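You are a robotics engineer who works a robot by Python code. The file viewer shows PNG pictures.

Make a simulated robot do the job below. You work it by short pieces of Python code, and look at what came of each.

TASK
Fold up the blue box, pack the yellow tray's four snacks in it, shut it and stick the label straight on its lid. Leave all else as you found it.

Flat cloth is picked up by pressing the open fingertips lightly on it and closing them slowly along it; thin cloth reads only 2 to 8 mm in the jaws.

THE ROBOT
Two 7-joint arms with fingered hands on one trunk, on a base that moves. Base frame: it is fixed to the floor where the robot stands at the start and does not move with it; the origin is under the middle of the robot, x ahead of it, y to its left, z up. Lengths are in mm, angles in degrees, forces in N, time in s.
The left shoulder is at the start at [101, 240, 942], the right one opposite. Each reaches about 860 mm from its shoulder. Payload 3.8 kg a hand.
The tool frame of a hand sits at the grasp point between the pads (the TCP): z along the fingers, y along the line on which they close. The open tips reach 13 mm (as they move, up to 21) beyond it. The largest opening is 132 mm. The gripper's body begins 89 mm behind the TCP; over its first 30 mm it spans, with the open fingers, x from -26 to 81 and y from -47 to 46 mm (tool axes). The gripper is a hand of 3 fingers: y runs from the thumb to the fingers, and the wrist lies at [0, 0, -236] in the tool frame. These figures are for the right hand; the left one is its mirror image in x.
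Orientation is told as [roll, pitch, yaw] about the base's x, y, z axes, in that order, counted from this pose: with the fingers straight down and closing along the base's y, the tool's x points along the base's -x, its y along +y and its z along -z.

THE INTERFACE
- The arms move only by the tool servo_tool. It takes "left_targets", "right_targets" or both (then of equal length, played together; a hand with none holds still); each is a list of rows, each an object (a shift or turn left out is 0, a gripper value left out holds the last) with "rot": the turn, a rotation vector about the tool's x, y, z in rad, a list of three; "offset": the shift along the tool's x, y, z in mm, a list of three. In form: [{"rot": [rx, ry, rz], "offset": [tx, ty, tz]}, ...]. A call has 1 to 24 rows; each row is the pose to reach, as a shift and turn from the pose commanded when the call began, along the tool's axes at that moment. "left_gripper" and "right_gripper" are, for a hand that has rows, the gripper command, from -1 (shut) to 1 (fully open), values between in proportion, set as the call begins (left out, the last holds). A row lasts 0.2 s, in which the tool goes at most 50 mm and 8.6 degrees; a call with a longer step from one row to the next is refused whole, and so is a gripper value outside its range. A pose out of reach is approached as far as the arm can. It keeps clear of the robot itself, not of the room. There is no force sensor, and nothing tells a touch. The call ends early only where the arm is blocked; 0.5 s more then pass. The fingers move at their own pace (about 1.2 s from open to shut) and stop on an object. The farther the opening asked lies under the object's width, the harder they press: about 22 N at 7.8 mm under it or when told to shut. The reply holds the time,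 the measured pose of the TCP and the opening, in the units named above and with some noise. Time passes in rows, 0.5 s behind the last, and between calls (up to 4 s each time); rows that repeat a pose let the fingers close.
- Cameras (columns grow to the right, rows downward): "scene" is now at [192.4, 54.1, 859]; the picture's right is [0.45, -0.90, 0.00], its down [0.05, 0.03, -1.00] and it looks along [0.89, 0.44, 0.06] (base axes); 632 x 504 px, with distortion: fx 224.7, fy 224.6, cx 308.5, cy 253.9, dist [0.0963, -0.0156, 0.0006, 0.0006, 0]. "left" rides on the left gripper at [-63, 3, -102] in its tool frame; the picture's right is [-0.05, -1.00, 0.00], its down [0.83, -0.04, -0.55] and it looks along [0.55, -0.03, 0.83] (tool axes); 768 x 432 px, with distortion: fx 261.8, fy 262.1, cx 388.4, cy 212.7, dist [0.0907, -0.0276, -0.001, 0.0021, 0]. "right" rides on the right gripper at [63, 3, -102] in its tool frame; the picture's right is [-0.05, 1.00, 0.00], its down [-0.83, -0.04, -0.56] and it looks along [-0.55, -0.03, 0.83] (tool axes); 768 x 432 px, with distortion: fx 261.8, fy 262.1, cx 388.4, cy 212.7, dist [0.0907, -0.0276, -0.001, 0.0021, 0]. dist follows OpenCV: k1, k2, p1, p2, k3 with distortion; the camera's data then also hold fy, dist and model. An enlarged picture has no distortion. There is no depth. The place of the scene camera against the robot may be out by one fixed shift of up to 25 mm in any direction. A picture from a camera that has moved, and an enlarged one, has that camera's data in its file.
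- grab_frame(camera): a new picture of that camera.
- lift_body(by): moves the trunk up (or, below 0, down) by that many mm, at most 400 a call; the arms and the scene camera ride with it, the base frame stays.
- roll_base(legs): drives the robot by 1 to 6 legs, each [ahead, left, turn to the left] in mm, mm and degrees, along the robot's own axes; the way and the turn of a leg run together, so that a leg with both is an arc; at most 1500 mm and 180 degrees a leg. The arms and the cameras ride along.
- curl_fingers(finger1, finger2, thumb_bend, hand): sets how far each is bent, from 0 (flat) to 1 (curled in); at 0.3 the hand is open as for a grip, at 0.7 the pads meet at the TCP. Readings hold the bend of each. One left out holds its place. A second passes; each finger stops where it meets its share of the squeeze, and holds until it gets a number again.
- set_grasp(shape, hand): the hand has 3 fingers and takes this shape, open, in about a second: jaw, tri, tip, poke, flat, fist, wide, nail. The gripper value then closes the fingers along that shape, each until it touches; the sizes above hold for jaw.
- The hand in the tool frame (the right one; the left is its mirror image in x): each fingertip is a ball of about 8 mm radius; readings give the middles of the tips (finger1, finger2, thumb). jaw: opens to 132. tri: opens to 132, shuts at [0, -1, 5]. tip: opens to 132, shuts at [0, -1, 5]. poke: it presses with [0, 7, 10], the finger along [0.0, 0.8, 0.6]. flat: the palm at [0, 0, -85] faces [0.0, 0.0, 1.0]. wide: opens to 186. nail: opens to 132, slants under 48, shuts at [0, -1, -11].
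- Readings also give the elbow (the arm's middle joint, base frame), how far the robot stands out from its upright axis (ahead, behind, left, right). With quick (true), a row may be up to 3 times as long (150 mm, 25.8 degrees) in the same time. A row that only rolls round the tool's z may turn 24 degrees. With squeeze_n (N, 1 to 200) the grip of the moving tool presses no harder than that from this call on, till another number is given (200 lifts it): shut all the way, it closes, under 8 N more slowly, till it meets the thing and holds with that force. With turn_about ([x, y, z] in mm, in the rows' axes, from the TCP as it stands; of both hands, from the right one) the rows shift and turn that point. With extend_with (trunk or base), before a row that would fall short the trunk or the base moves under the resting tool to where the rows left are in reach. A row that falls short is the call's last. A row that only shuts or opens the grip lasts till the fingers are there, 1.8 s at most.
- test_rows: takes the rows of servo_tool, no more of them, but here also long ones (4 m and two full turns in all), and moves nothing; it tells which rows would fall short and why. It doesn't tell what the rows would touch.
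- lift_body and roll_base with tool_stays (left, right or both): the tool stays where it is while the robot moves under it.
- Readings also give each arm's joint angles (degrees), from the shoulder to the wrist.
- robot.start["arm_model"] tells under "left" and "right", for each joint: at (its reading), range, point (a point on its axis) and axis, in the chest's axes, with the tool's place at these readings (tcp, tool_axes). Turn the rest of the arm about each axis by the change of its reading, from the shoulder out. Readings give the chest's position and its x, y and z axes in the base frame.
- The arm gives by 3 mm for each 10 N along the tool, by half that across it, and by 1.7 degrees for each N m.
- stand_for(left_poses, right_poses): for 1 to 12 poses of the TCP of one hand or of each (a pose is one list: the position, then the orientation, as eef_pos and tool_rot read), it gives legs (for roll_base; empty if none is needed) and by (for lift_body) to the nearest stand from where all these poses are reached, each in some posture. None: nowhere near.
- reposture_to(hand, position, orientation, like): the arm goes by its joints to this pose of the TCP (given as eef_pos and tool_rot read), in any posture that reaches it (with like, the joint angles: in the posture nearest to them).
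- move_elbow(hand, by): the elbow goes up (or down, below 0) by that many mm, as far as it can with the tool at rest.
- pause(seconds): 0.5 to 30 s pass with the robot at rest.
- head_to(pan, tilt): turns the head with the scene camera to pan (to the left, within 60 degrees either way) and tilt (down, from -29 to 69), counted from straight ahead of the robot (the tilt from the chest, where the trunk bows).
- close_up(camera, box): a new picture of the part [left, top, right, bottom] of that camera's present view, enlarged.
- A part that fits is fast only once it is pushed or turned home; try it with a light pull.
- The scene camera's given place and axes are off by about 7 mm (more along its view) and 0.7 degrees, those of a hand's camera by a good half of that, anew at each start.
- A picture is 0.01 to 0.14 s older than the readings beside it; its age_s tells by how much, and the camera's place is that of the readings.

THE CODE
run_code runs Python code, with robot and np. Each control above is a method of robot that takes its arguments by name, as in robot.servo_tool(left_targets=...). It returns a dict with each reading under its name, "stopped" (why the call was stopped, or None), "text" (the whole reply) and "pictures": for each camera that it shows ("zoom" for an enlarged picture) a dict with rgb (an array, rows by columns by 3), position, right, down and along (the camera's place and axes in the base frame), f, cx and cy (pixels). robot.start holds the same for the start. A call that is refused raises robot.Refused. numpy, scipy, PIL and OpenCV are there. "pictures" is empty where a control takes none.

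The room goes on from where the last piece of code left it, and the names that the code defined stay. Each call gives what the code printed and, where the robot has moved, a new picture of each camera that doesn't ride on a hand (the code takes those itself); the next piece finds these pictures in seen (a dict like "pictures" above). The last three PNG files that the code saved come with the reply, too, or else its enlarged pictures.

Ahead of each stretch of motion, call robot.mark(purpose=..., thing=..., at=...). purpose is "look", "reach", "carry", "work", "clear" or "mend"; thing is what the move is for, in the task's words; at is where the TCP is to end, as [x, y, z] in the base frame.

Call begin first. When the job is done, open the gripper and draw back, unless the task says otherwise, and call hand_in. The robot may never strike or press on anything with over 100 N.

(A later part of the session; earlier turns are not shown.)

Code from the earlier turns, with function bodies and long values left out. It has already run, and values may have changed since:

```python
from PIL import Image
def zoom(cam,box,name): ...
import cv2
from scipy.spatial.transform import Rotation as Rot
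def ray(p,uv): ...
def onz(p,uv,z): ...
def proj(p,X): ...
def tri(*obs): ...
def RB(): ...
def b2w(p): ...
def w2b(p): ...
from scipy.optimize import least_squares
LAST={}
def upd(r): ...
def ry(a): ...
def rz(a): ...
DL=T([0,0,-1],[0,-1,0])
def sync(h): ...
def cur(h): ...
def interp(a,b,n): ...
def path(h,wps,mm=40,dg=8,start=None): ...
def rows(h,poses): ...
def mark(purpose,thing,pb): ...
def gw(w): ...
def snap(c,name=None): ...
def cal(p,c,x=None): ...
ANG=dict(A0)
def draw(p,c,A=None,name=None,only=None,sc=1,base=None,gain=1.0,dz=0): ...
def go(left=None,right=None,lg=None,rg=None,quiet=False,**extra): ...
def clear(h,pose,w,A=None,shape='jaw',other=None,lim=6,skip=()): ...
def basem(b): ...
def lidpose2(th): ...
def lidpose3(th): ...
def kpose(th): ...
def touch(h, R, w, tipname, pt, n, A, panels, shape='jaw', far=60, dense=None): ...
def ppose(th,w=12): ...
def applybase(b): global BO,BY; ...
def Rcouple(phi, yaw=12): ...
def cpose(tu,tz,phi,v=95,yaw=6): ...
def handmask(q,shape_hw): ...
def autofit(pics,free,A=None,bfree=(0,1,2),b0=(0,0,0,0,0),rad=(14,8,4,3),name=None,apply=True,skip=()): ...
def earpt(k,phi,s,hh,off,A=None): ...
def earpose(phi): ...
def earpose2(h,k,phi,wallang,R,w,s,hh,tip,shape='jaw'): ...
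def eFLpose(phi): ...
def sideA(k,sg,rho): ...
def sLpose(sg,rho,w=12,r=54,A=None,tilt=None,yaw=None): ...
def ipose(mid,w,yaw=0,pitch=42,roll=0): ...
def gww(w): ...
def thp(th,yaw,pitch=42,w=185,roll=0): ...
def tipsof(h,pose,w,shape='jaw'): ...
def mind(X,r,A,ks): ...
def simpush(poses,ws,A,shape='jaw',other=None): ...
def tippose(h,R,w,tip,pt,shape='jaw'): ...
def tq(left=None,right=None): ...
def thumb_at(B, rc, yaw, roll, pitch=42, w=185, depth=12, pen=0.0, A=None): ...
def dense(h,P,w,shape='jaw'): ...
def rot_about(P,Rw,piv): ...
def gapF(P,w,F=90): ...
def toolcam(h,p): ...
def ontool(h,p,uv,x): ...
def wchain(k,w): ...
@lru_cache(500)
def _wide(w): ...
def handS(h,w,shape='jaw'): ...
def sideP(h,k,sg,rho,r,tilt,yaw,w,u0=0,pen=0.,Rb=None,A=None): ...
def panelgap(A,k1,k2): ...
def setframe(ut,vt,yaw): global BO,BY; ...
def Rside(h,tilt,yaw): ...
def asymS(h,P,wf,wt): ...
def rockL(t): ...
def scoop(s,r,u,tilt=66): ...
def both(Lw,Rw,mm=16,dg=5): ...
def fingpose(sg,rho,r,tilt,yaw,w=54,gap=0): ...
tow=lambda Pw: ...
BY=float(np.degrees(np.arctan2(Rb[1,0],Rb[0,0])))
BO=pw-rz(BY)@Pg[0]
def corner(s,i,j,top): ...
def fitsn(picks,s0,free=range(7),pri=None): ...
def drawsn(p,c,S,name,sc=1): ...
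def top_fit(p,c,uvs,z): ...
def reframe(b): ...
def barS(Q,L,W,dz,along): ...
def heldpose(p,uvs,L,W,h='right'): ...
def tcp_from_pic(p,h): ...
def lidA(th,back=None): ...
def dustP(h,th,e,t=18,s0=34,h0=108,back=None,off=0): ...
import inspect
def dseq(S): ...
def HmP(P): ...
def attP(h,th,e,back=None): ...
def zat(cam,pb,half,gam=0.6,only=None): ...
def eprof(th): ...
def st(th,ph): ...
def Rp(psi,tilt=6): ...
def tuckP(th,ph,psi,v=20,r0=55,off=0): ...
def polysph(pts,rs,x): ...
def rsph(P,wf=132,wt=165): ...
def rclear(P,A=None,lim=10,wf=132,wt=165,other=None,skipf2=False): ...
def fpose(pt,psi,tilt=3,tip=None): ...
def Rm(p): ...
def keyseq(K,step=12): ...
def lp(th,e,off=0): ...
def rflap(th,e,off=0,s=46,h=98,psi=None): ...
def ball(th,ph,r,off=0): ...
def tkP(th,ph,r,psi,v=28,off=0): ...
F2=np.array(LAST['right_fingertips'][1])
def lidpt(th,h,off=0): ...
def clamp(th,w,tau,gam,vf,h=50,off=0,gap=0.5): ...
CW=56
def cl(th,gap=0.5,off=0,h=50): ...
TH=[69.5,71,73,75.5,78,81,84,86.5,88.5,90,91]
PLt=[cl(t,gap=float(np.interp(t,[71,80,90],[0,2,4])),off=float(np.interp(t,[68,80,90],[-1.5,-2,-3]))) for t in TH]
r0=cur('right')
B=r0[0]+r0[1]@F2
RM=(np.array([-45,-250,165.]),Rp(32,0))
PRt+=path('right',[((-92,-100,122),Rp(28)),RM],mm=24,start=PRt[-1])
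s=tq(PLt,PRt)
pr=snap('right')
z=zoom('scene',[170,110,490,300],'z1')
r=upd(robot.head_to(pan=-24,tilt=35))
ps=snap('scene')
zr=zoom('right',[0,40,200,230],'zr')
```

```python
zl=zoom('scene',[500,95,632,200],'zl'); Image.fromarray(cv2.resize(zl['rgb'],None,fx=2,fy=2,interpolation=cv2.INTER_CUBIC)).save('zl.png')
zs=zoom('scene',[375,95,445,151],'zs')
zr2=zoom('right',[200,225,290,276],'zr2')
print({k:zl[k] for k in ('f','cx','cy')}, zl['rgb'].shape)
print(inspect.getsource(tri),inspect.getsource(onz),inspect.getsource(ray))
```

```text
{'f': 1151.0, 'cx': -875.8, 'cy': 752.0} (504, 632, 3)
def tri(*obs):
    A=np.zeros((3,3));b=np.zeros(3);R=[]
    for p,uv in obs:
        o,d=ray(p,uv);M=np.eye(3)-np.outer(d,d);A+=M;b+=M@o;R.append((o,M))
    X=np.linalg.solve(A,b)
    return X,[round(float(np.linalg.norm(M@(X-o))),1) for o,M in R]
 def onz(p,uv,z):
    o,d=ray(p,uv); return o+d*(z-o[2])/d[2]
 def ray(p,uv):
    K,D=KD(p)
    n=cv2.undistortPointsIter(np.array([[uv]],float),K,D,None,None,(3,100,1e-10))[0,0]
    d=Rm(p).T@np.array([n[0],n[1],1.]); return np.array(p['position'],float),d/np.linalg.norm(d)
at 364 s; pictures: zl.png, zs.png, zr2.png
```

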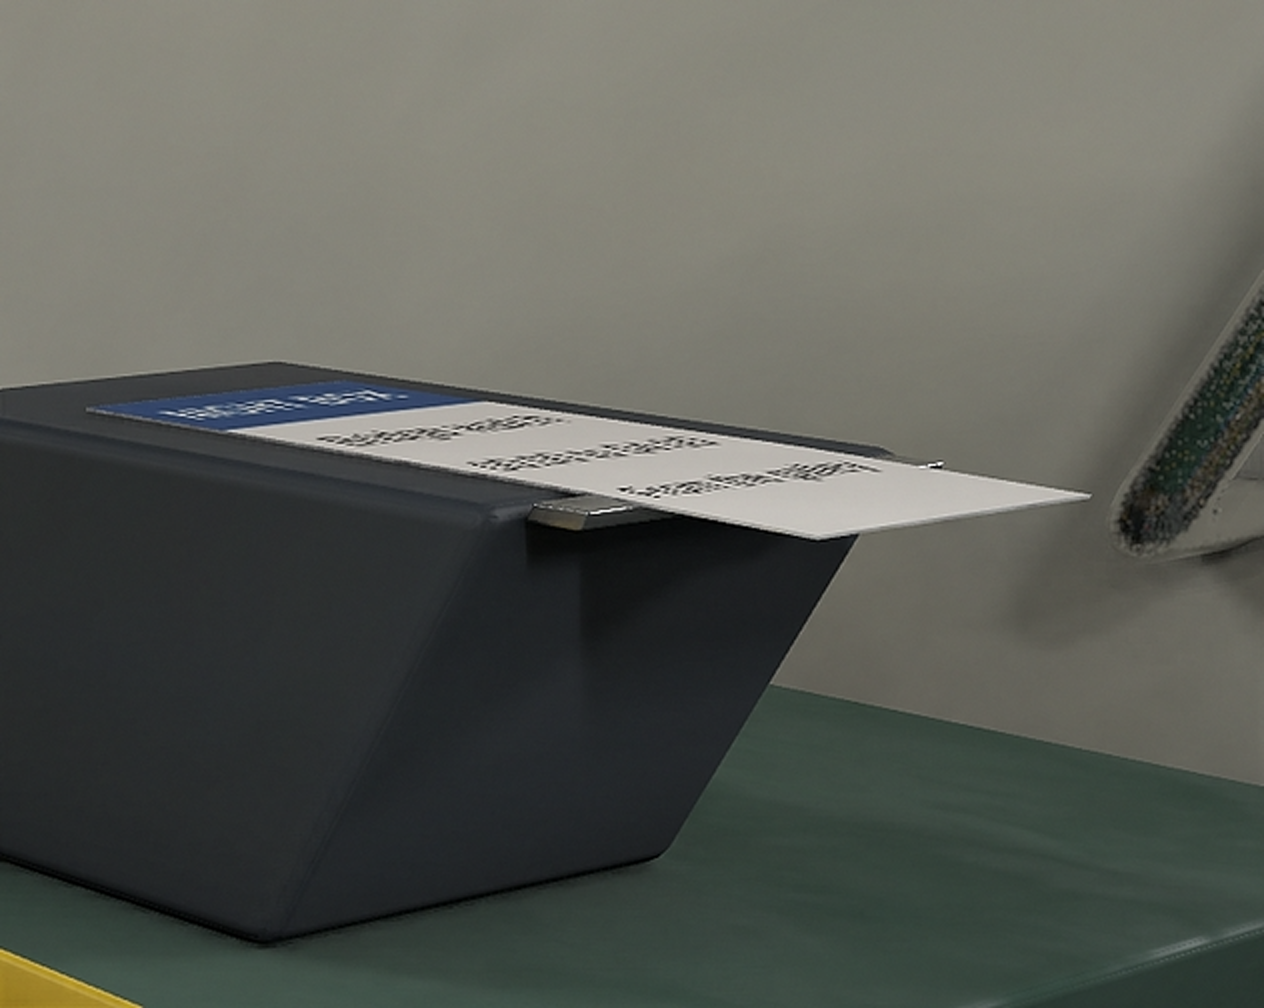

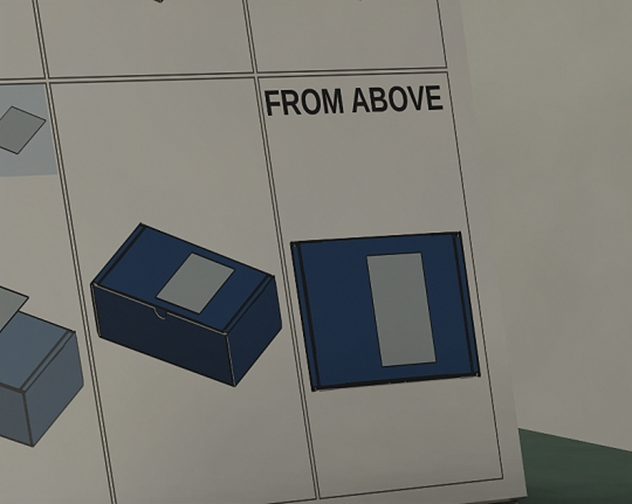

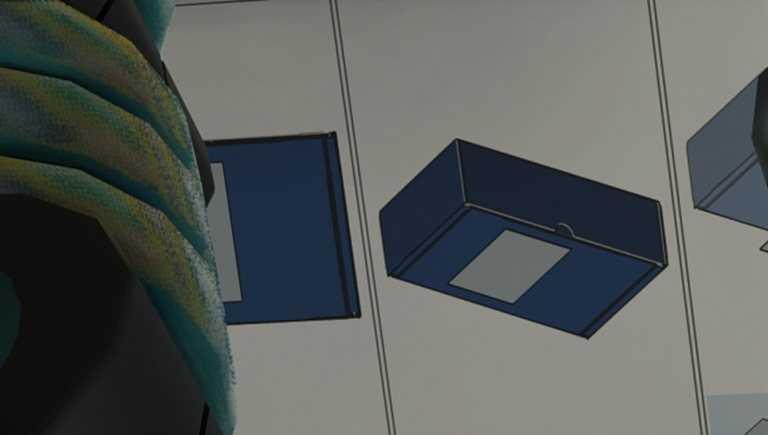

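```python
Hh=cv2.getPerspectiveTransform(np.float32([[291,241.5],[461,232],[480,376.5],[312,390.5]]),np.float32([[76,116.5],[76,-116.5],[-76,-116.5],[-76,116.5]]))
print('sheet label',cv2.perspectiveTransform(np.float32([[[367,256],[420.5,252.5],[435.5,362],[382,367]]]),Hh)[0])
qs,qr=cal(zl,'scene'),cal(zr,'right'); h2=lambda p:((p[0]+0.5)/2-0.5,(p[1]+0.5)/2-0.5)
for nm,us,ur in [('far-left',(88,409),(275,338)),('far-right',(352,381),(125,349)),('bar',(585,513),(20,194)),('bottom FL',(265,942),(180,56))]:
    X,e=tri((qs,h2(us)),(qr,ur)); print(nm,w2b(X),e)
print('bottom on table',w2b(onz(qs,h2((265,942)),BO[2])),w2b(onz(qs,h2((665,857)),BO[2])),w2b(onz(qr,(180,56),BO[2])),w2b(onz(qr,(415,236),BO[2])))
for z_ in (70,75,80,85):
    C=np.array([w2b(onz(qs,h2(u),BO[2]+z_)) for u in [(88,409),(352,381),(1091,495),(817,539)]])
    print(z_,C[:,:2].round(1).tolist(),np.linalg.norm(C-np.roll(C,-1,0),axis=1).round(1), np.degrees(np.arctan2(*(C[0]+C[1]-C[2]-C[3])[[1,0]])).round(1))
print(w2b(qs['position']))
```

```text
sheet label [[ 56.91  17.62]
 [ 57.24 -56.28]
 [-57.07 -56.75]
 [-57.82  17.88]]
far-left [  74.08 -537.31   78.13] [2.6, 2.6]
far-right [  77.31 -610.6    78.32] [3.1, 3.1]
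bar [ -12.82 -533.76   76.12] [2.0, 2.0]
bottom FL [  -4.98 -524.16    4.3 ] [2.1, 2.1]
bottom on table [   0.34 -538.25    0.  ] [   6.49 -657.24    0.  ] [  -0.12 -528.58    0.  ] [ 107.58 -521.53    0.  ]
70 [[103.5, -583.7], [108.4, -667.4], [-15.2, -668.6], [-21.0, -585.0]] [ 83.9 123.7  83.8 124.5] 0.6
75 [[82.3, -553.5], [87.1, -632.4], [-29.5, -633.5], [-34.9, -554.8]] [ 79.1 116.5  79.  117.3] 0.6
80 [[61.2, -523.4], [65.7, -597.5], [-43.7, -598.5], [-48.8, -524.5]] [ 74.2 109.4  74.1 110.1] 0.6
85 [[40.1, -493.2], [44.3, -562.5], [-57.9, -563.4], [-62.7, -494.3]] [ 69.4 102.2  69.3 102.9] 0.6
[-261.49  -62.18  156.47]
at 364 s; pictures: none, as the robot has not moved
```

```python
LY=3.5; LN=np.array([-39.1,-581,78.0])
def Rlab(yaw,al,top='f'):
    z=np.array([1.,0,0]); y=np.array([0,0,1. if top=='f' else -1.]); return rz(yaw)@ry(al)@np.c_[np.cross(y,z),y,z]
def pickP(top='f',back=0,up=0):
    R=Rlab(LY,0,top); return (LN+R[:,2]*(13-4.7-back)+[0,0,up],R)
def placeP(top='f',al=19,up=0):
    R=Rlab(0,al,top); far=np.array([57.5,-19.3,74.6+up]); return (far-R[:,2]*(102+4.7),R)
def RL(psi,yaw): return rz(-yaw)@ry(-psi)@DL
LPz=tippose('left',RL(35,35),100,'f1_tip',(50,-19,86))
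def wpose(P):
    Rw=RB()@P[1]; base=np.array([[-1,0,0],[0,1,0],[0,0,-1.]])
    return list(b2w(P[0]))+list(Rot.from_matrix(Rw@base.T).as_euler('xyz',degrees=True))
print(wpose(cur('right')),LAST['right_eef_pos'],LAST['right_tool_rot'])
for top in 'ft':
    r=robot.stand_for(right_poses=[wpose(p_) for p_ in (pickP(top),pickP(top,50),placeP(top),(placeP(top)[0]-placeP(top)[1][:,2]*40,placeP(top)[1]))],left_poses=[wpose(LPz)])
    print(top,r['text'][:300])
print(w2b(np.array([*LAST['robot x, y, heading'][:2],0.])),LAST['robot x, y, heading'][2]-BY,LAST['stands out'],w2b(np.array(LAST['chest position'])))
```

```text
[np.float64(518.4503545853914), np.float64(77.13354865412808), np.float64(1044.1), np.float64(0.0), np.float64(-31.999999999999993), np.float64(-14.632346013985664)] [517.1, 76.5, 1045.3] [-0.1, -32.2, -14.8]
f legs: []
by: -100.0
t legs: []
by: -100.0
[-495.16  -33.01 -879.1 ] 4.732346013985662 [630.0, 280.0, 403.0, 581.0] [-510.61  -35.6   303.2 ]
at 364 s; pictures: scene
```

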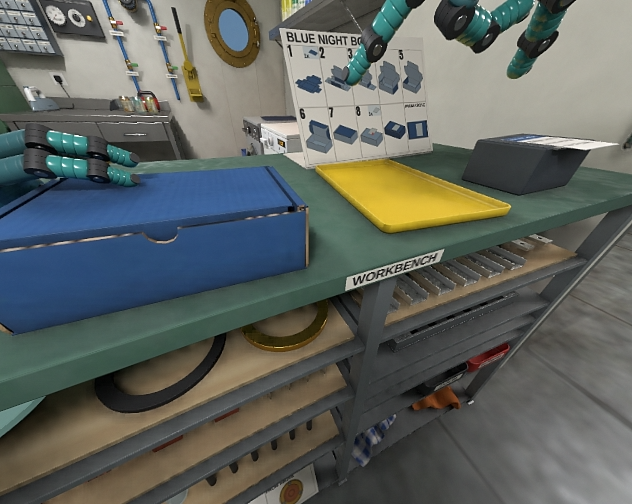

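```python
def shp(P,d): return (P[0]+d*np.array([np.cos(np.radians(4.7)),np.sin(np.radians(4.7)),0]),P[1])
for d in (0,60,100,130):
  for top in 'ft':
    pp=placeP(top); pw=(pp[0]-pp[1][:,2]*45,pp[1])
    r=robot.stand_for(right_poses=[wpose(shp(p_,d)) for p_ in (pickP(top),pickP(top,50),pp,pw)],left_poses=[wpose(shp(LPz,d))])
    W_=[shp(p_,d) for p_ in (pickP(top,70,70),pickP(top,40),pickP(top),pickP(top,30,30))]+[shp((np.array([-30,-300,140.]),Rlab(0,8,top)),d),shp(placeP(top,up=30),d),shp(pp,d),shp(pw,d)]
    print(d,top,r['text'].replace('\n',' '),'|',robot.test_rows(right_targets=rows('right',W_))['text'].split('\n')[0][:200])
```

```text
0 f legs: [] by: -100.0 | right hand would fall short: row 5, 6, 7, 8 (row 5: joint 3, 4 at its end (1 is at the shoulder); short by 35.0 mm and 2.0 degrees; the last pose is in reach with the trunk moved by -100.0 mm; with ex
0 t legs: [] by: -100.0 | right hand would fall short: row 1, 2, 3, 4, 5, 6, 7, 8 (row 1: joint 4, 6 at its end (1 is at the shoulder); short by 276.0 mm and 86.0 degrees; the last pose is in reach with the trunk moved by -100
60 f legs: [] by: -100.0 | every row is in reach
60 t legs: [] by: -100.0 | right hand would fall short: row 1 (row 1: joint 4 at its end (1 is at the shoulder); short by 243.0 mm and 77.0 degrees; another posture of the arm reaches the last pose; with extend_with the robot l
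100 f legs: [[75.0, -75.0, 0.0]] by: 0.0 | every row is in reach
100 t legs: [[75.0, -75.0, 0.0]] by: 0.0 | every row is in reach
130 f legs: [[75.0, 0.0, 0.0]] by: -100.0 | every row is in reach
130 t legs: [[75.0, 0.0, 0.0]] by: -100.0 | every row is in reach
at 364 s; pictures: scene
```

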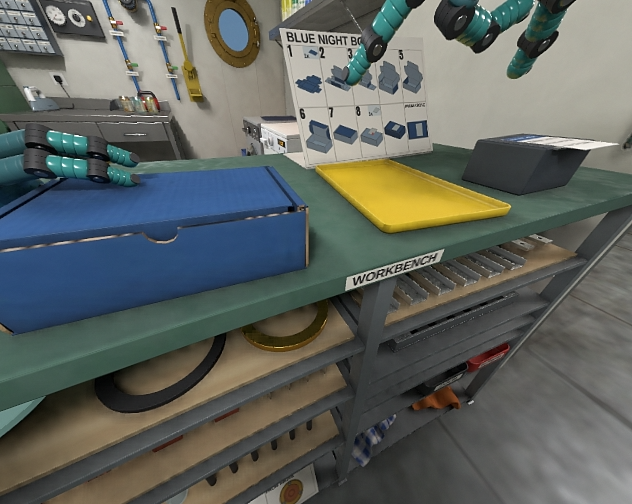

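```python
a2,b2=autofit([(ps,'scene'),(pr,'right')],['back','lid','front'],A={'tuck':85},b0=(-3,0,0,0,0),apply=False,rad=(6,4,3),skip=('tuck','dL','dR'))
draw(ps,'scene',a2,name='scene',sc=2,base=basem(b2),gain=1.3,only=['lid','front','sR','r1R'])
l0=cur('left'); Lup=(l0[0]+[6,0,14],l0[1]); LW=tippose('left',RL(35,45),100,'f1_tip',(20,15,150)); m=interp(l0,LW,10)
L1=path('left',[(Lup[0],Lup[1],8),(l0[0]+[10,6,60],l0[1],24),(l0[0]+[4,20,105],m[1][1])],mm=25)
print([clear('left',q,CW,lim=6) for q in L1])
print(tq(left=L1))
for yaw,psi in ((35,35),(45,35),(55,40)):
    W_=[shp(tippose('left',RL(psi,yaw),100,'f1_tip',p_),90) for p_ in ((20,15,150),(50,-19,86),(0,-19,83),(-45,-19,83))]
    print(yaw,psi,robot.test_rows(left_targets=rows('left',L1[-1:]+W_))['text'].split('\n')[0][:200])
```

```text
{'back': 80.8, 'lid': 172.3, 'front': 85.0} base [-2.41 -6.6   0.63  0.    0.  ] n 234 median res 0.46
[{'back:th_tip': 5, 'lid:f1_tip': 3}, {}, {}, {}, {}, {}]
every row is in reach
35 35 every row is in reach
45 35 every row is in reach
55 40 every row is in reach
at 364 s; pictures: scene, scene.png
```

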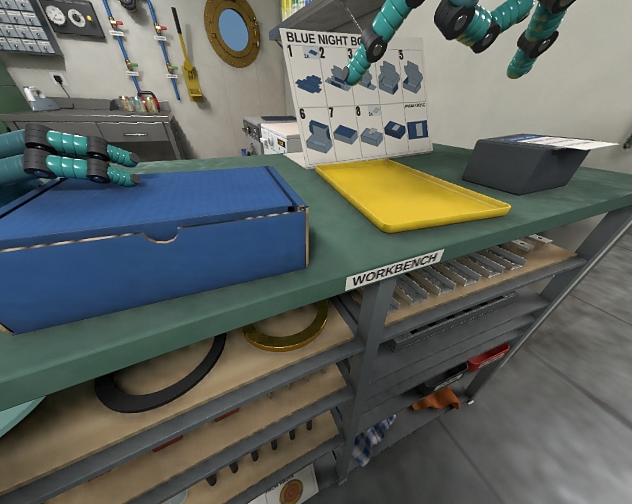

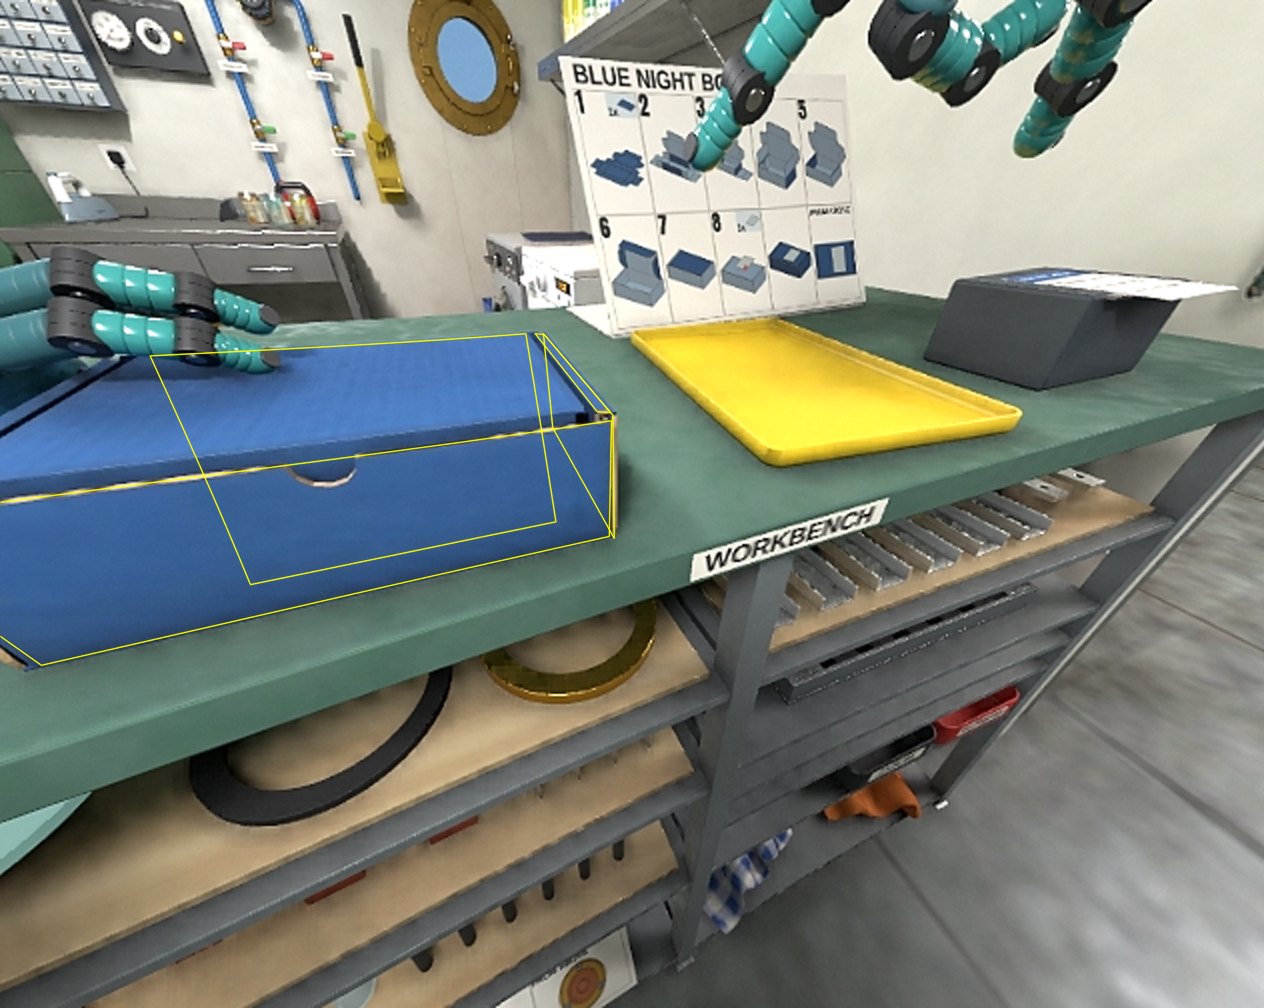

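```python
mark('clear','lid of the box',L1[-1][0])
go(left=L1)
ps=snap('scene'); pl=snap('left'); pr=snap('right')
z=zoom('scene',[0,120,330,350],'z1')
Image.fromarray(np.clip((z['rgb']/255.)**0.7*255*1.1,0,255).astype(np.uint8)).resize((1264,int(1264*z['rgb'].shape[0]/z['rgb'].shape[1]))).save('z1.png')
draw(pl,'left',name='left',sc=1.5,gain=1.3,only=['lid','back','sL']); draw(pr,'right',name='right',sc=1.5,gain=1.2,only=['lid','back','sR'])
```

```text
left meas [ 66.61  69.32 167.4 ] err [-1.1   0.34 -0.08] rot err [-0.06 -0.17  0.08] w 55.5 bend [0.53, 0.53, 0.53] q [ 80.  52. -73.  67. -18.  58.  42.]
    tips [[31.9, 56.9, 179.6], [48.6, 52.4, 196.0], [94.1, 76.1, 143.8]]
at 366 s; pictures: scene, z1.png, left.png, right.png
```

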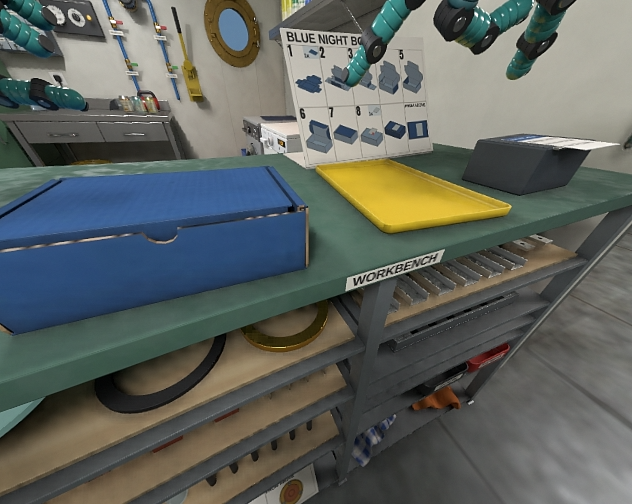

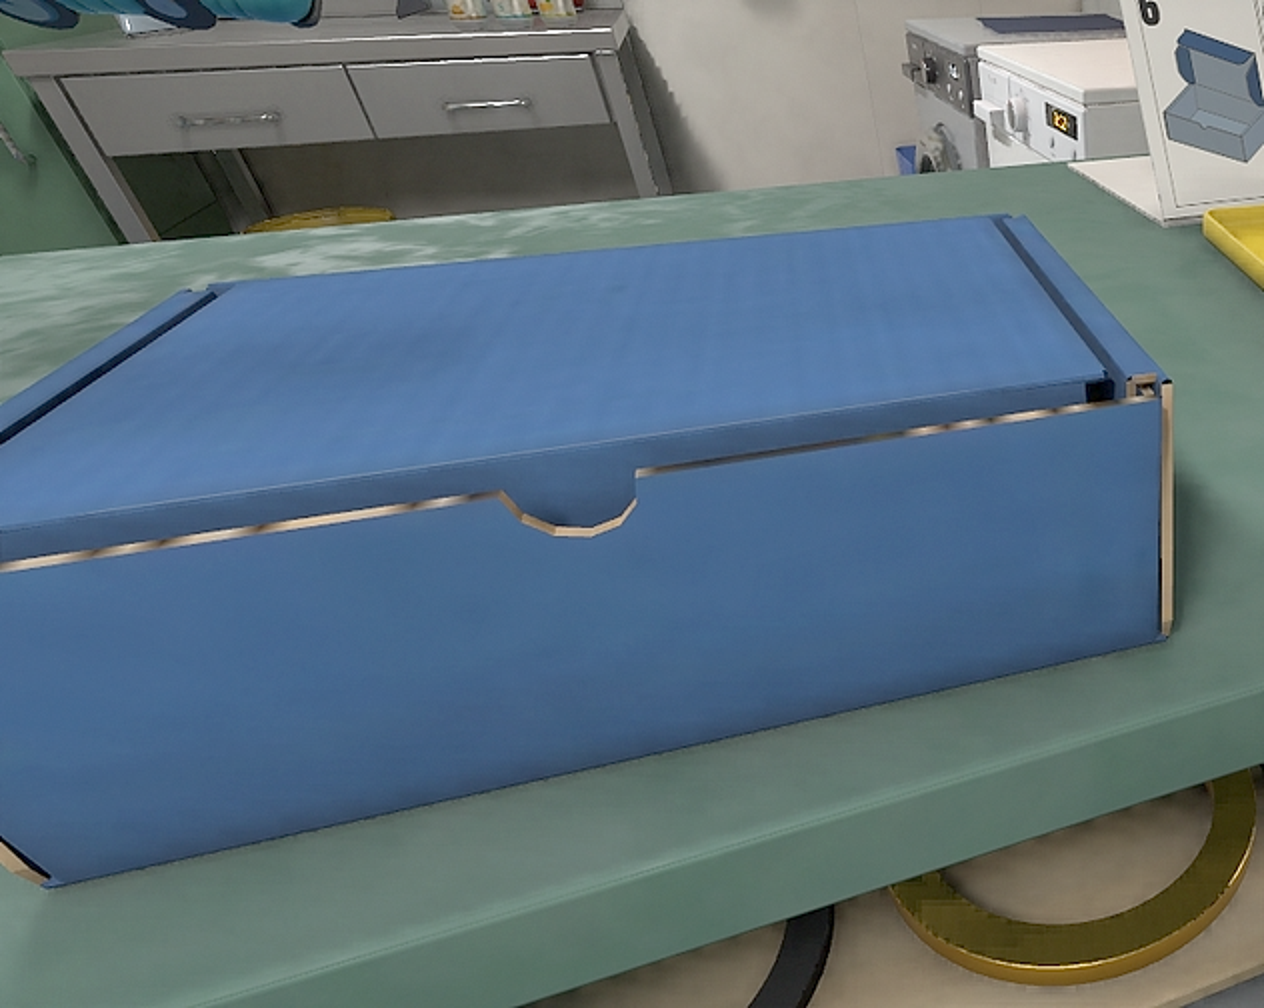

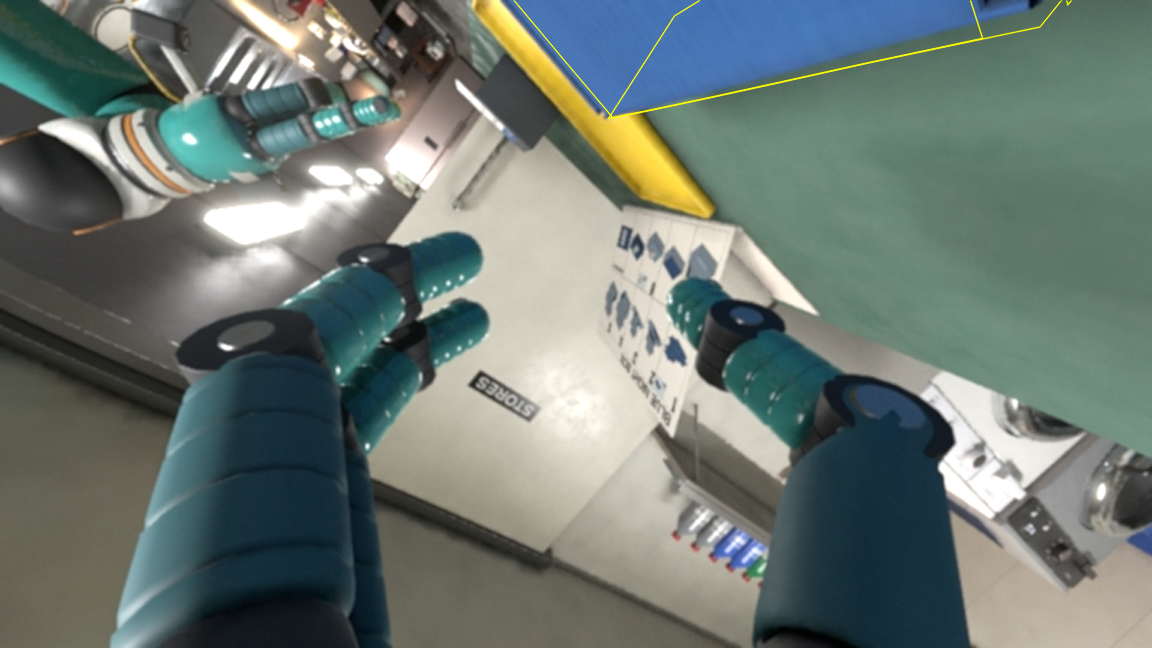

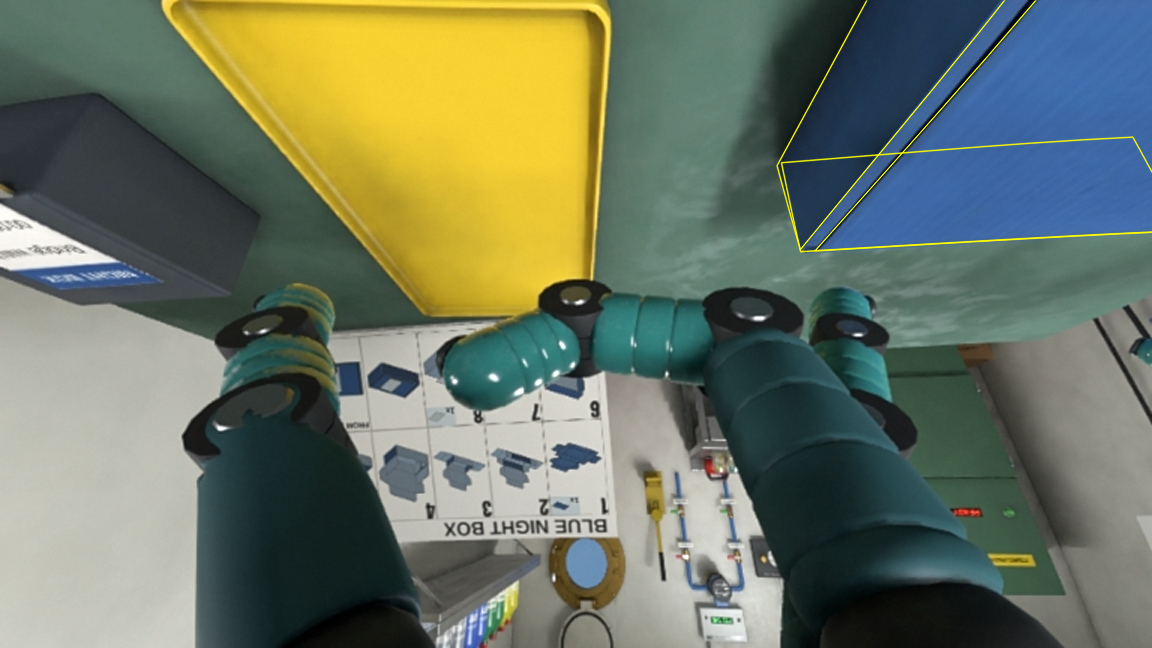

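```python
mark('reach','label',pickP('f',60,70)[0])
r=upd(robot.roll_base(legs=[[-90,0,0]])); print(r['stopped'],r['robot x, y, heading']); sync('left'); sync('right')
LW=tippose('left',RL(20,55),100,'f1_tip',(-25,90,165))
RV=(pickP('f',62,78)[0]+[0,-10,0],Rlab(LY,16))
r0=cur('right'); m=interp(r0,RV,10)
PRv=path('right',[((-110,-420,172),m[4][1]),RV],mm=40,dg=8.4); PLv=path('left',[LW],mm=30,dg=7)
print(len(PRv),len(PLv),[clear('left',q,100,lim=15) for q in PLv])
s=tq(PLv,PRv+[pickP('f',35),pickP('f')]); print(s); assert 'every row' in s
go(PLv,PRv,lg=gw(100),rg=gww(44))
print(LAST['right_shape'],LAST['right_fingertips'])
ps=snap('scene'); pl=snap('left'); pr=snap('right')
def labC(N,yaw,al=0):
    R=rz(yaw)@ry(al); return np.array([N+R@np.array([a_,b_,0]) for a_,b_ in ((115,37.5),(115,-37.5),(0,-37.5),(0,37.5))])
def drawlab(p,c,C,name,sc=1.5,im=None):
    im=cv2.resize(p['rgb'],None,fx=sc,fy=sc,interpolation=cv2.INTER_CUBIC) if im is None else im
    V=np.vstack([C,C[:1]]); X=np.vstack([np.linspace(a_,b_,8) for a_,b_ in zip(V[:-1],V[1:])]); U=(proj(cal(p,c),b2w(X))+0.5)*sc-0.5
    for a_,b_ in zip(U[:-1],U[1:]):
        if abs(a_).max()<4000 and abs(b_).max()<4000: cv2.line(im,tuple((a_*16).astype(int).tolist()),tuple((b_*16).astype(int).tolist()),(255,0,0),1,cv2.LINE_AA,4)
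    Image.fromarray(im).save(name+'.png')
drawlab(pr,'right',labC(LN,LY),'right'); draw(pl,'left',name='left',sc=1.5,gain=1.3,only=['lid','front','sL','r1L','r1R']); drawlab(ps,'scene',labC(LN,LY),'scene',2)
```

```text
None [50.8, 413.8, -9.8]
12 9 [{}, {}, {}, {}, {}, {}, {}, {}, {}]
every row is in reach
left meas [ 28.4  116.29 173.6 ] err [0.34 0.94 0.08] rot err [-0.14 -0.33  0.1 ] w 100.1 bend [0.4, 0.4, 0.4] q [ 112.   46. -100.   63.  -55.   64.   63.]
    tips [[-24.3, 90.2, 163.3], [-11.9, 73.3, 172.0], [77.7, 149.8, 170.7]]
right meas [ -91.14 -594.05  155.4 ] err [ 1.56  0.23 -0.6 ] rot err [ 0.1   0.01 -0.07] w 44.7 bend [0.57, 0.57, 0.56] q [ -9.  47.  42. 109.  72. -45. -16.]
    tips [[-78.5, -581.4, 182.5], [-77.9, -604.9, 182.9], [-95.6, -595.0, 124.1]]
wide [[11.9, 29.7, 5.4], [-11.6, 29.9, 4.5], [-0.7, -31.3, 4.3]]
at 372 s; pictures: scene, right.png, left.png, scene.png
```

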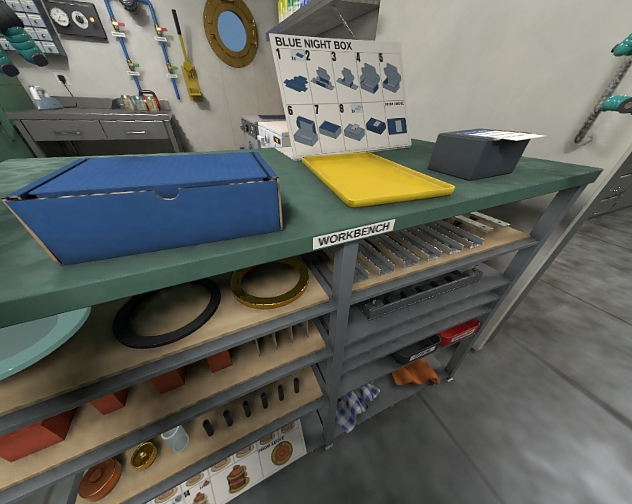

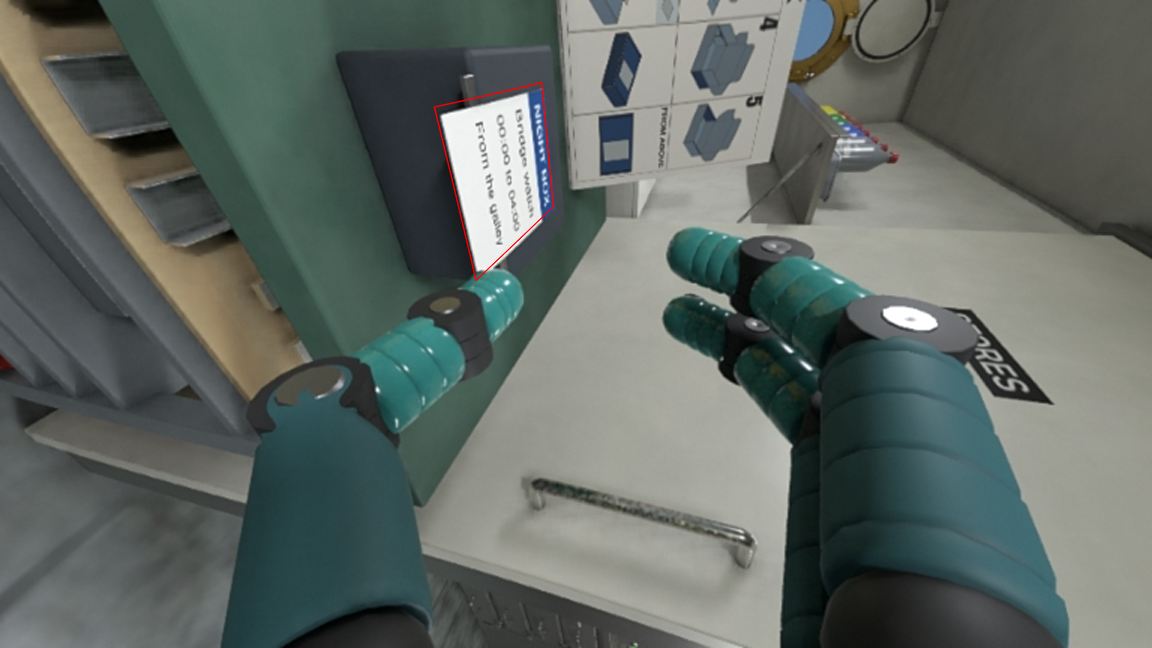

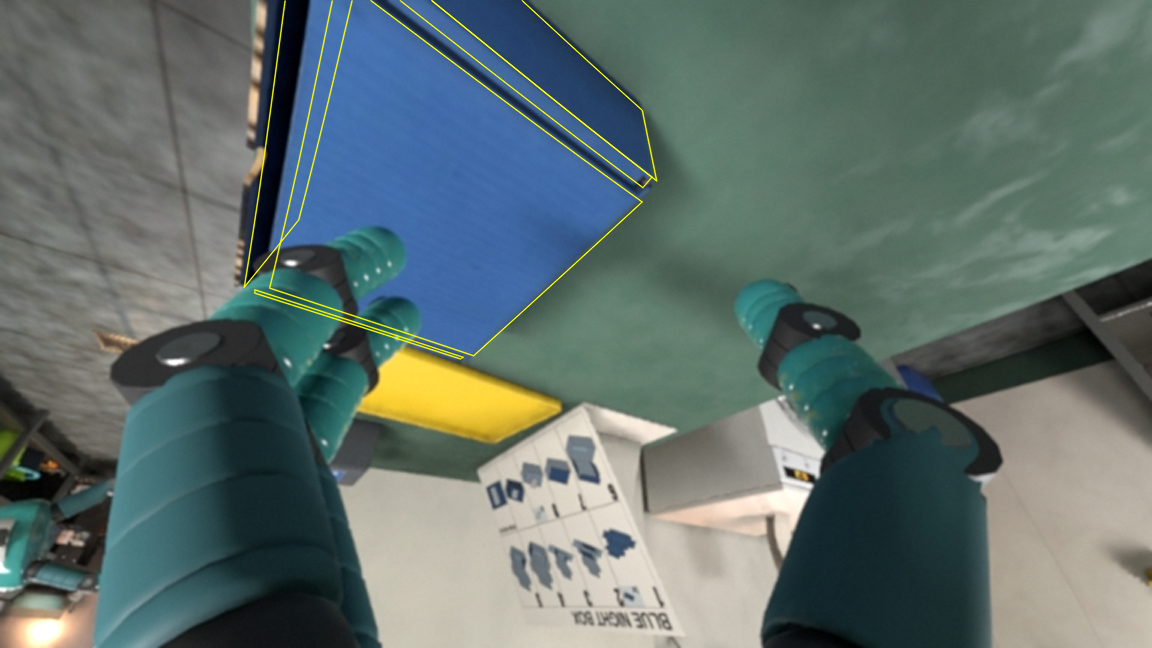

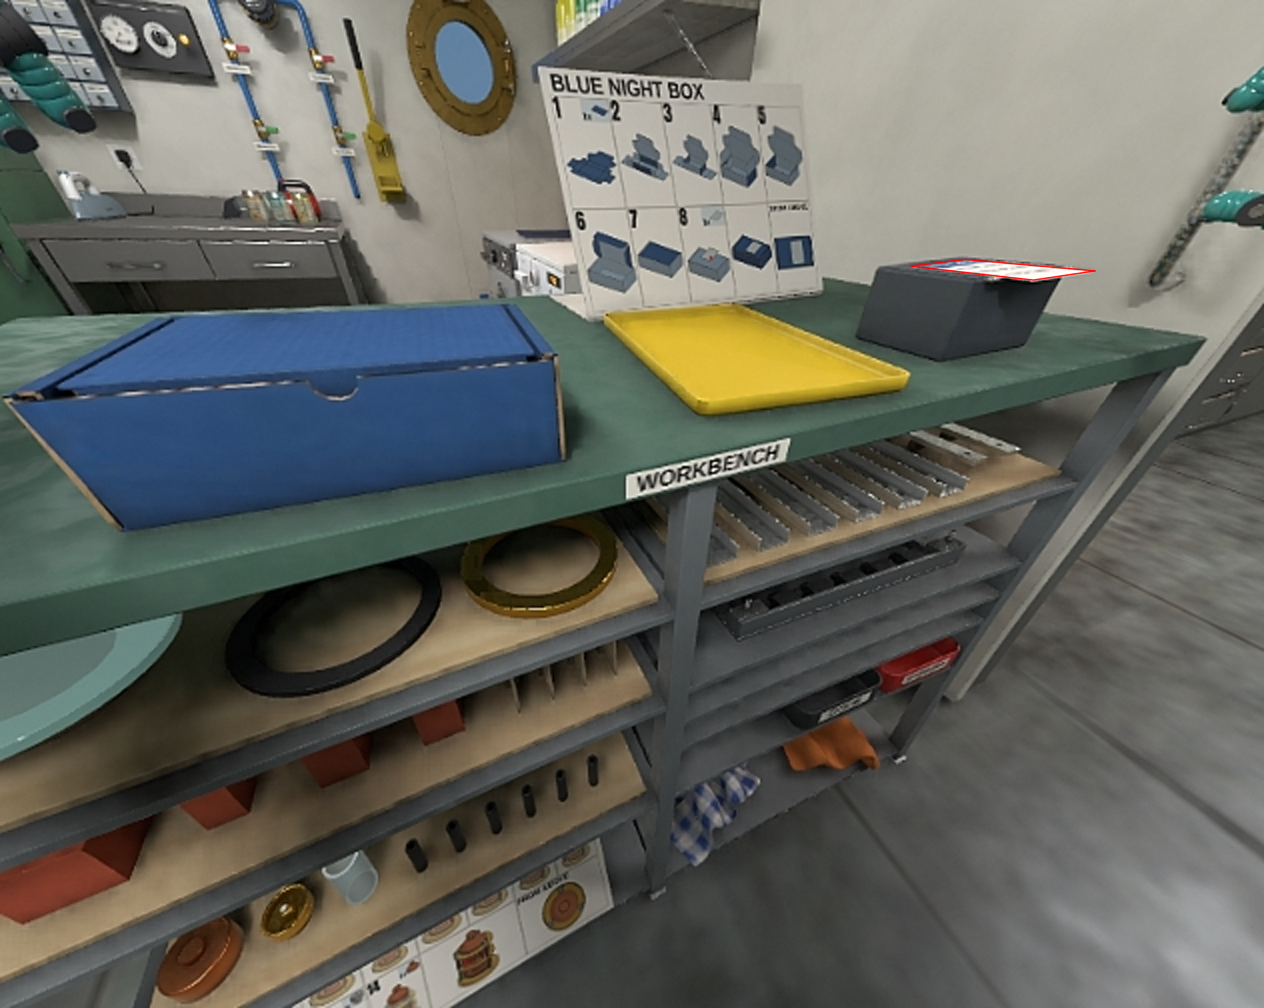

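```python
zl2=robot.close_up(camera='right',box=[215,45,465,195])['pictures']['zoom']
Image.fromarray(cv2.resize(zl2['rgb'],None,fx=2,fy=2,interpolation=cv2.INTER_CUBIC)).save('zl2.png'); print(zl2['rgb'].shape)
print((proj(cal(zl2,'right'),b2w(labC(LN,LY)))+0.5)*2-0.5)
zl3=robot.close_up(camera='scene',box=[445,105,555,165])['pictures']['zoom']
Image.fromarray(cv2.resize(zl3['rgb'],None,fx=2,fy=2,interpolation=cv2.INTER_CUBIC)).save('zl3.png')
print(w2b(np.array(LAST['right_elbow'])))
```

```text
(435, 768, 3)
[[883.11  52.4 ]
 [927.11 523.91]
 [619.16 816.78]
 [467.42 149.37]]
[-585.14 -535.54  103.2 ]
at 372 s; pictures: zl2.png, zl3.png
```

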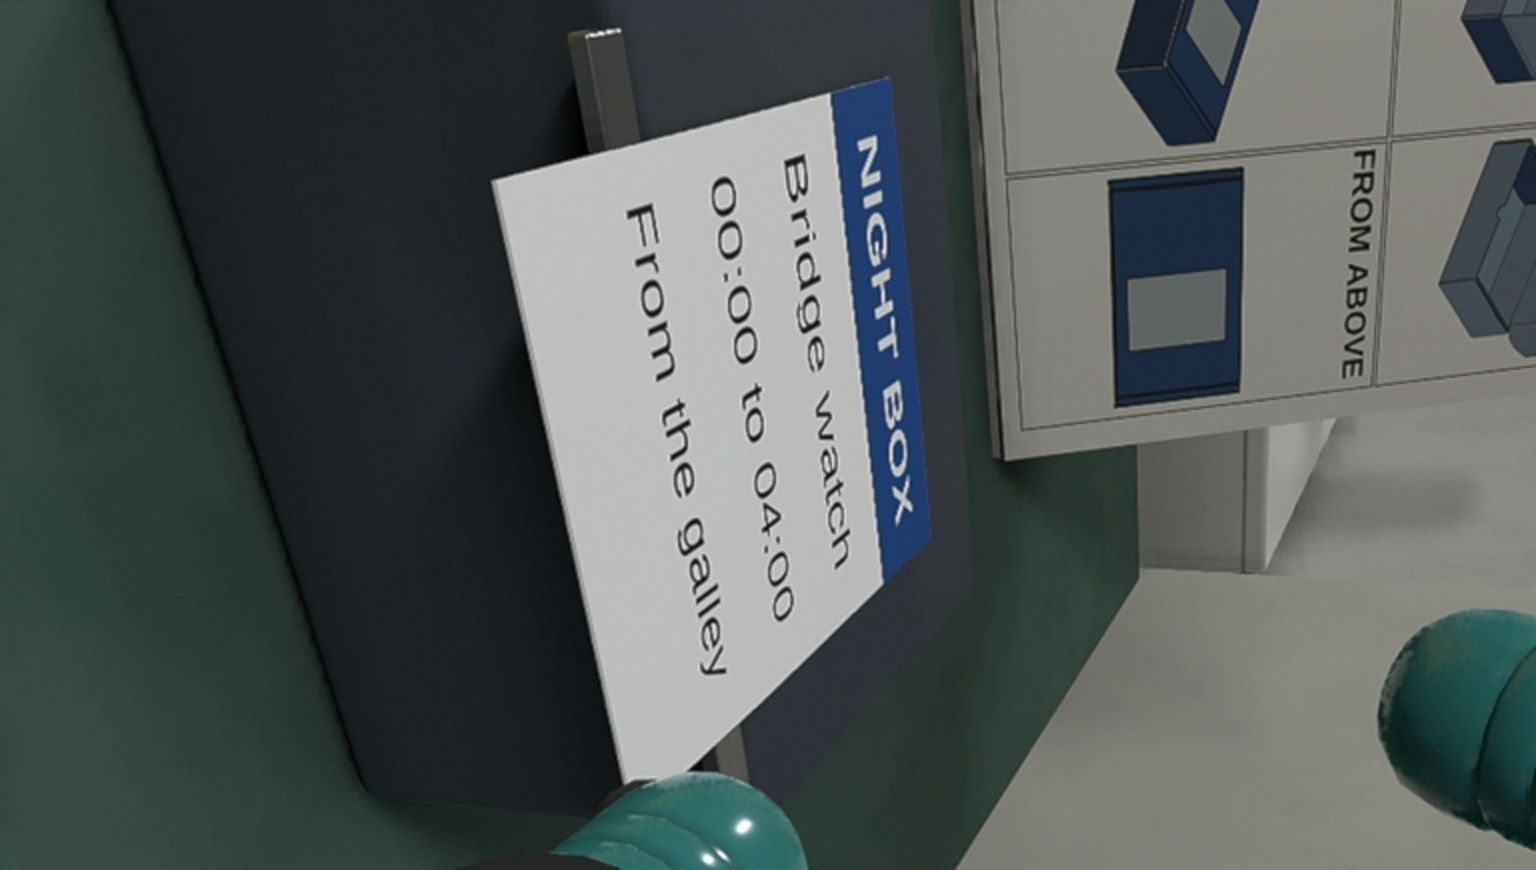

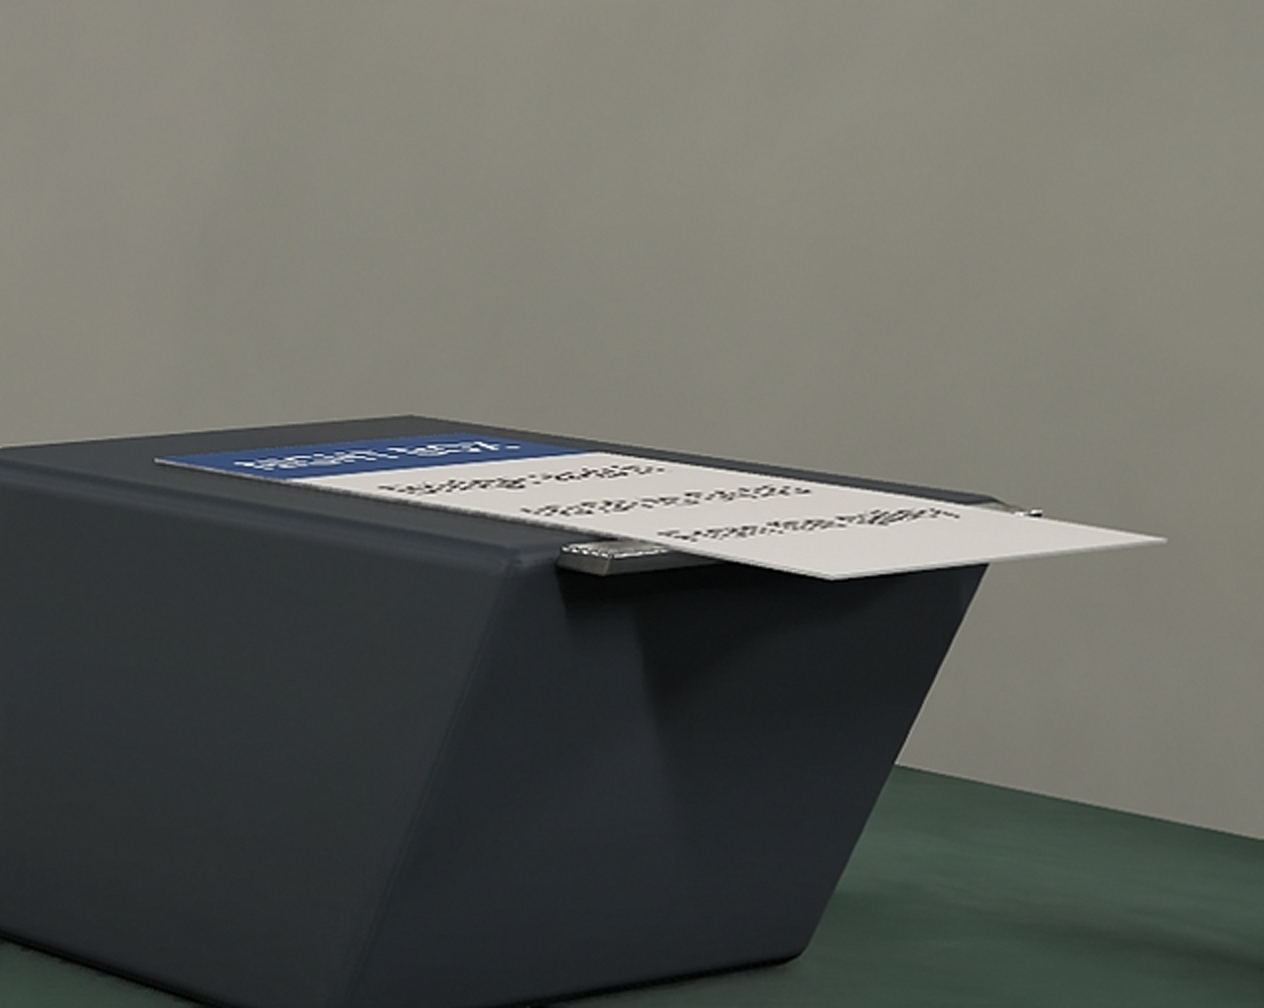

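```python
q2=cal(zl2,'right'); q3=cal(zl3,'scene')
U2=np.array([h2(u) for u in [(890,76),(931,537),(636,824.6),(497,180)]]); U3=np.array([h2(u) for u in [(153,460),(485,432),(1167,539),(831,576)]])
def rectC(x,L=115,W=75):
    R=rz(x[3]); return np.array([x[:3]+R@np.array([a_,b_,0]) for a_,b_ in ((L,W/2),(L,-W/2),(0,-W/2),(0,W/2))])
x0=np.array([*LN,LY])
s=least_squares(lambda x:(proj(q2,b2w(rectC(x)))-U2).ravel(),x0); print('fixed size',s.x,s.fun)
for z_ in (74,76,78):
    s2=least_squares(lambda x:(proj(q2,b2w(rectC(np.array([x[0],x[1],z_,x[2]]),x[3],x[4])))-U2).ravel(),[-39,-581,3.5,115,75]); print(z_,s2.x,np.abs(s2.fun).max())
for i in range(4):
    X,e=tri((q2,U2[i]),(q3,U3[i])); print(i,w2b(X),e)
for i,ur in ((0,(275,338)),(1,(125,349))):
    X,e=tri((q2,U2[i]),(qr,ur)); print('R-R',i,w2b(X),e)
X,e=tri((q2,h2((585,34))),(qr,(20,194))); print('bar',w2b(X),e)
print('disp bottom edge',w2b(onz(q2,h2((107,0)),BO[2])),w2b(onz(q2,h2((365,790)),BO[2])))
print('bar',[w2b(onz(q2,h2(u),BO[2]+s.x[2]-1)) for u in ((585,34),(608,148),(718,748))])
```

```text
fixed size [ -34.33 -584.13   77.2     3.32] [ 0.75  0.63  0.99 -0.48 -0.05 -0.56 -0.99  0.31]
74 [ -29.26 -585.64    3.4   117.56   77.52] 0.6137385182389039
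76 [ -32.29 -584.74    3.4   115.4    76.09] 0.6137385226586503
78 [ -35.33 -583.85    3.4   113.24   74.67] 0.6137385975842449
0 [  72.4  -539.99   78.04] [1.1, 1.1]
1 [  70.97 -612.26   79.61] [1.6, 1.6]
2 [ -35.16 -620.9    77.63] [1.3, 1.3]
3 [ -38.89 -546.83   77.53] [1.3, 1.3]
R-R 0 [  79.35 -539.89   76.7 ] [0.1, 0.1]
R-R 1 [  84.2  -615.54   76.18] [0.0, 0.0]
bar [ -10.67 -533.75   75.36] [0.2, 0.2]
disp bottom edge [   0.63 -527.46    0.  ] [   7.74 -641.26    0.  ]
bar [array([ -12.49, -533.74,   76.2 ]), array([ -11.33, -545.1 ,   76.2 ]), array([  -6.59, -621.51,   76.2 ])]
at 372 s; pictures: none, as the robot has not moved
```

```python
LY=3.4; LN=np.array([-33.0,-584.5,76.2]); GD=11.0
def pickP(top='f',back=0,up=0):
    R=Rlab(LY,0,top); return (LN+R[:,2]*(GD-4.7-back)+[0,0,up],R)
PP=path('right',[(pickP('f',44,10)[0],Rlab(LY,2),26),(pickP('f',24)[0],Rlab(LY,0),14),(*pickP('f'),9)],dg=6)
for q in PP: print(tipsof('right',q,44))
s=tq(right=PP); print(s); assert 'every row' in s
mark('reach','label',PP[-1][0])
go(right=PP)
pr=snap('right'); drawlab(pr,'right',labC(LN,LY),'right')
z=zoom('scene',[480,100,600,170],'z1')
```

```text
{'f1_tip': [-75.6, -579.1, 161.2], 'f2_tip': [-74.1, -603.1, 161.2], 'th_tip': [-86.8, -591.9, 101.4]}
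{'f1_tip': [-70.6, -576.8, 138.7], 'f2_tip': [-69.1, -600.7, 138.7], 'th_tip': [-76.9, -589.2, 78.1]}
{'f1_tip': [-65.6, -574.4, 116.0], 'f2_tip': [-64.2, -598.4, 116.0], 'th_tip': [-67.0, -586.5, 55.1]}
{'f1_tip': [-56.1, -573.9, 111.1], 'f2_tip': [-54.7, -597.8, 111.1], 'th_tip': [-56.5, -585.9, 50.1]}
{'f1_tip': [-46.7, -573.3, 106.2], 'f2_tip': [-45.3, -597.2, 106.2], 'th_tip': [-46.0, -585.3, 45.2]}
{'f1_tip': [-38.7, -572.8, 106.2], 'f2_tip': [-37.3, -596.8, 106.2], 'th_tip': [-38.0, -584.8, 45.2]}
{'f1_tip': [-30.7, -572.3, 106.2], 'f2_tip': [-29.3, -596.3, 106.2], 'th_tip': [-30.0, -584.3, 45.2]}
{'f1_tip': [-22.7, -571.9, 106.2], 'f2_tip': [-21.3, -595.8, 106.2], 'th_tip': [-22.0, -583.8, 45.2]}
every row is in reach
right meas [ -26.47 -585.22   76.  ] err [ 0.24 -1.1  -0.2 ] rot err [ 0.19  0.11 -0.27] w 45.3 bend [0.57, 0.57, 0.56] q [  5.  31.  35.  89.  94. -30. -62.]
    tips [[-21.7, -573.1, 105.7], [-21.3, -596.7, 105.9], [-22.2, -585.6, 44.7]]
at 374 s; pictures: scene, right.png, z1.png
```

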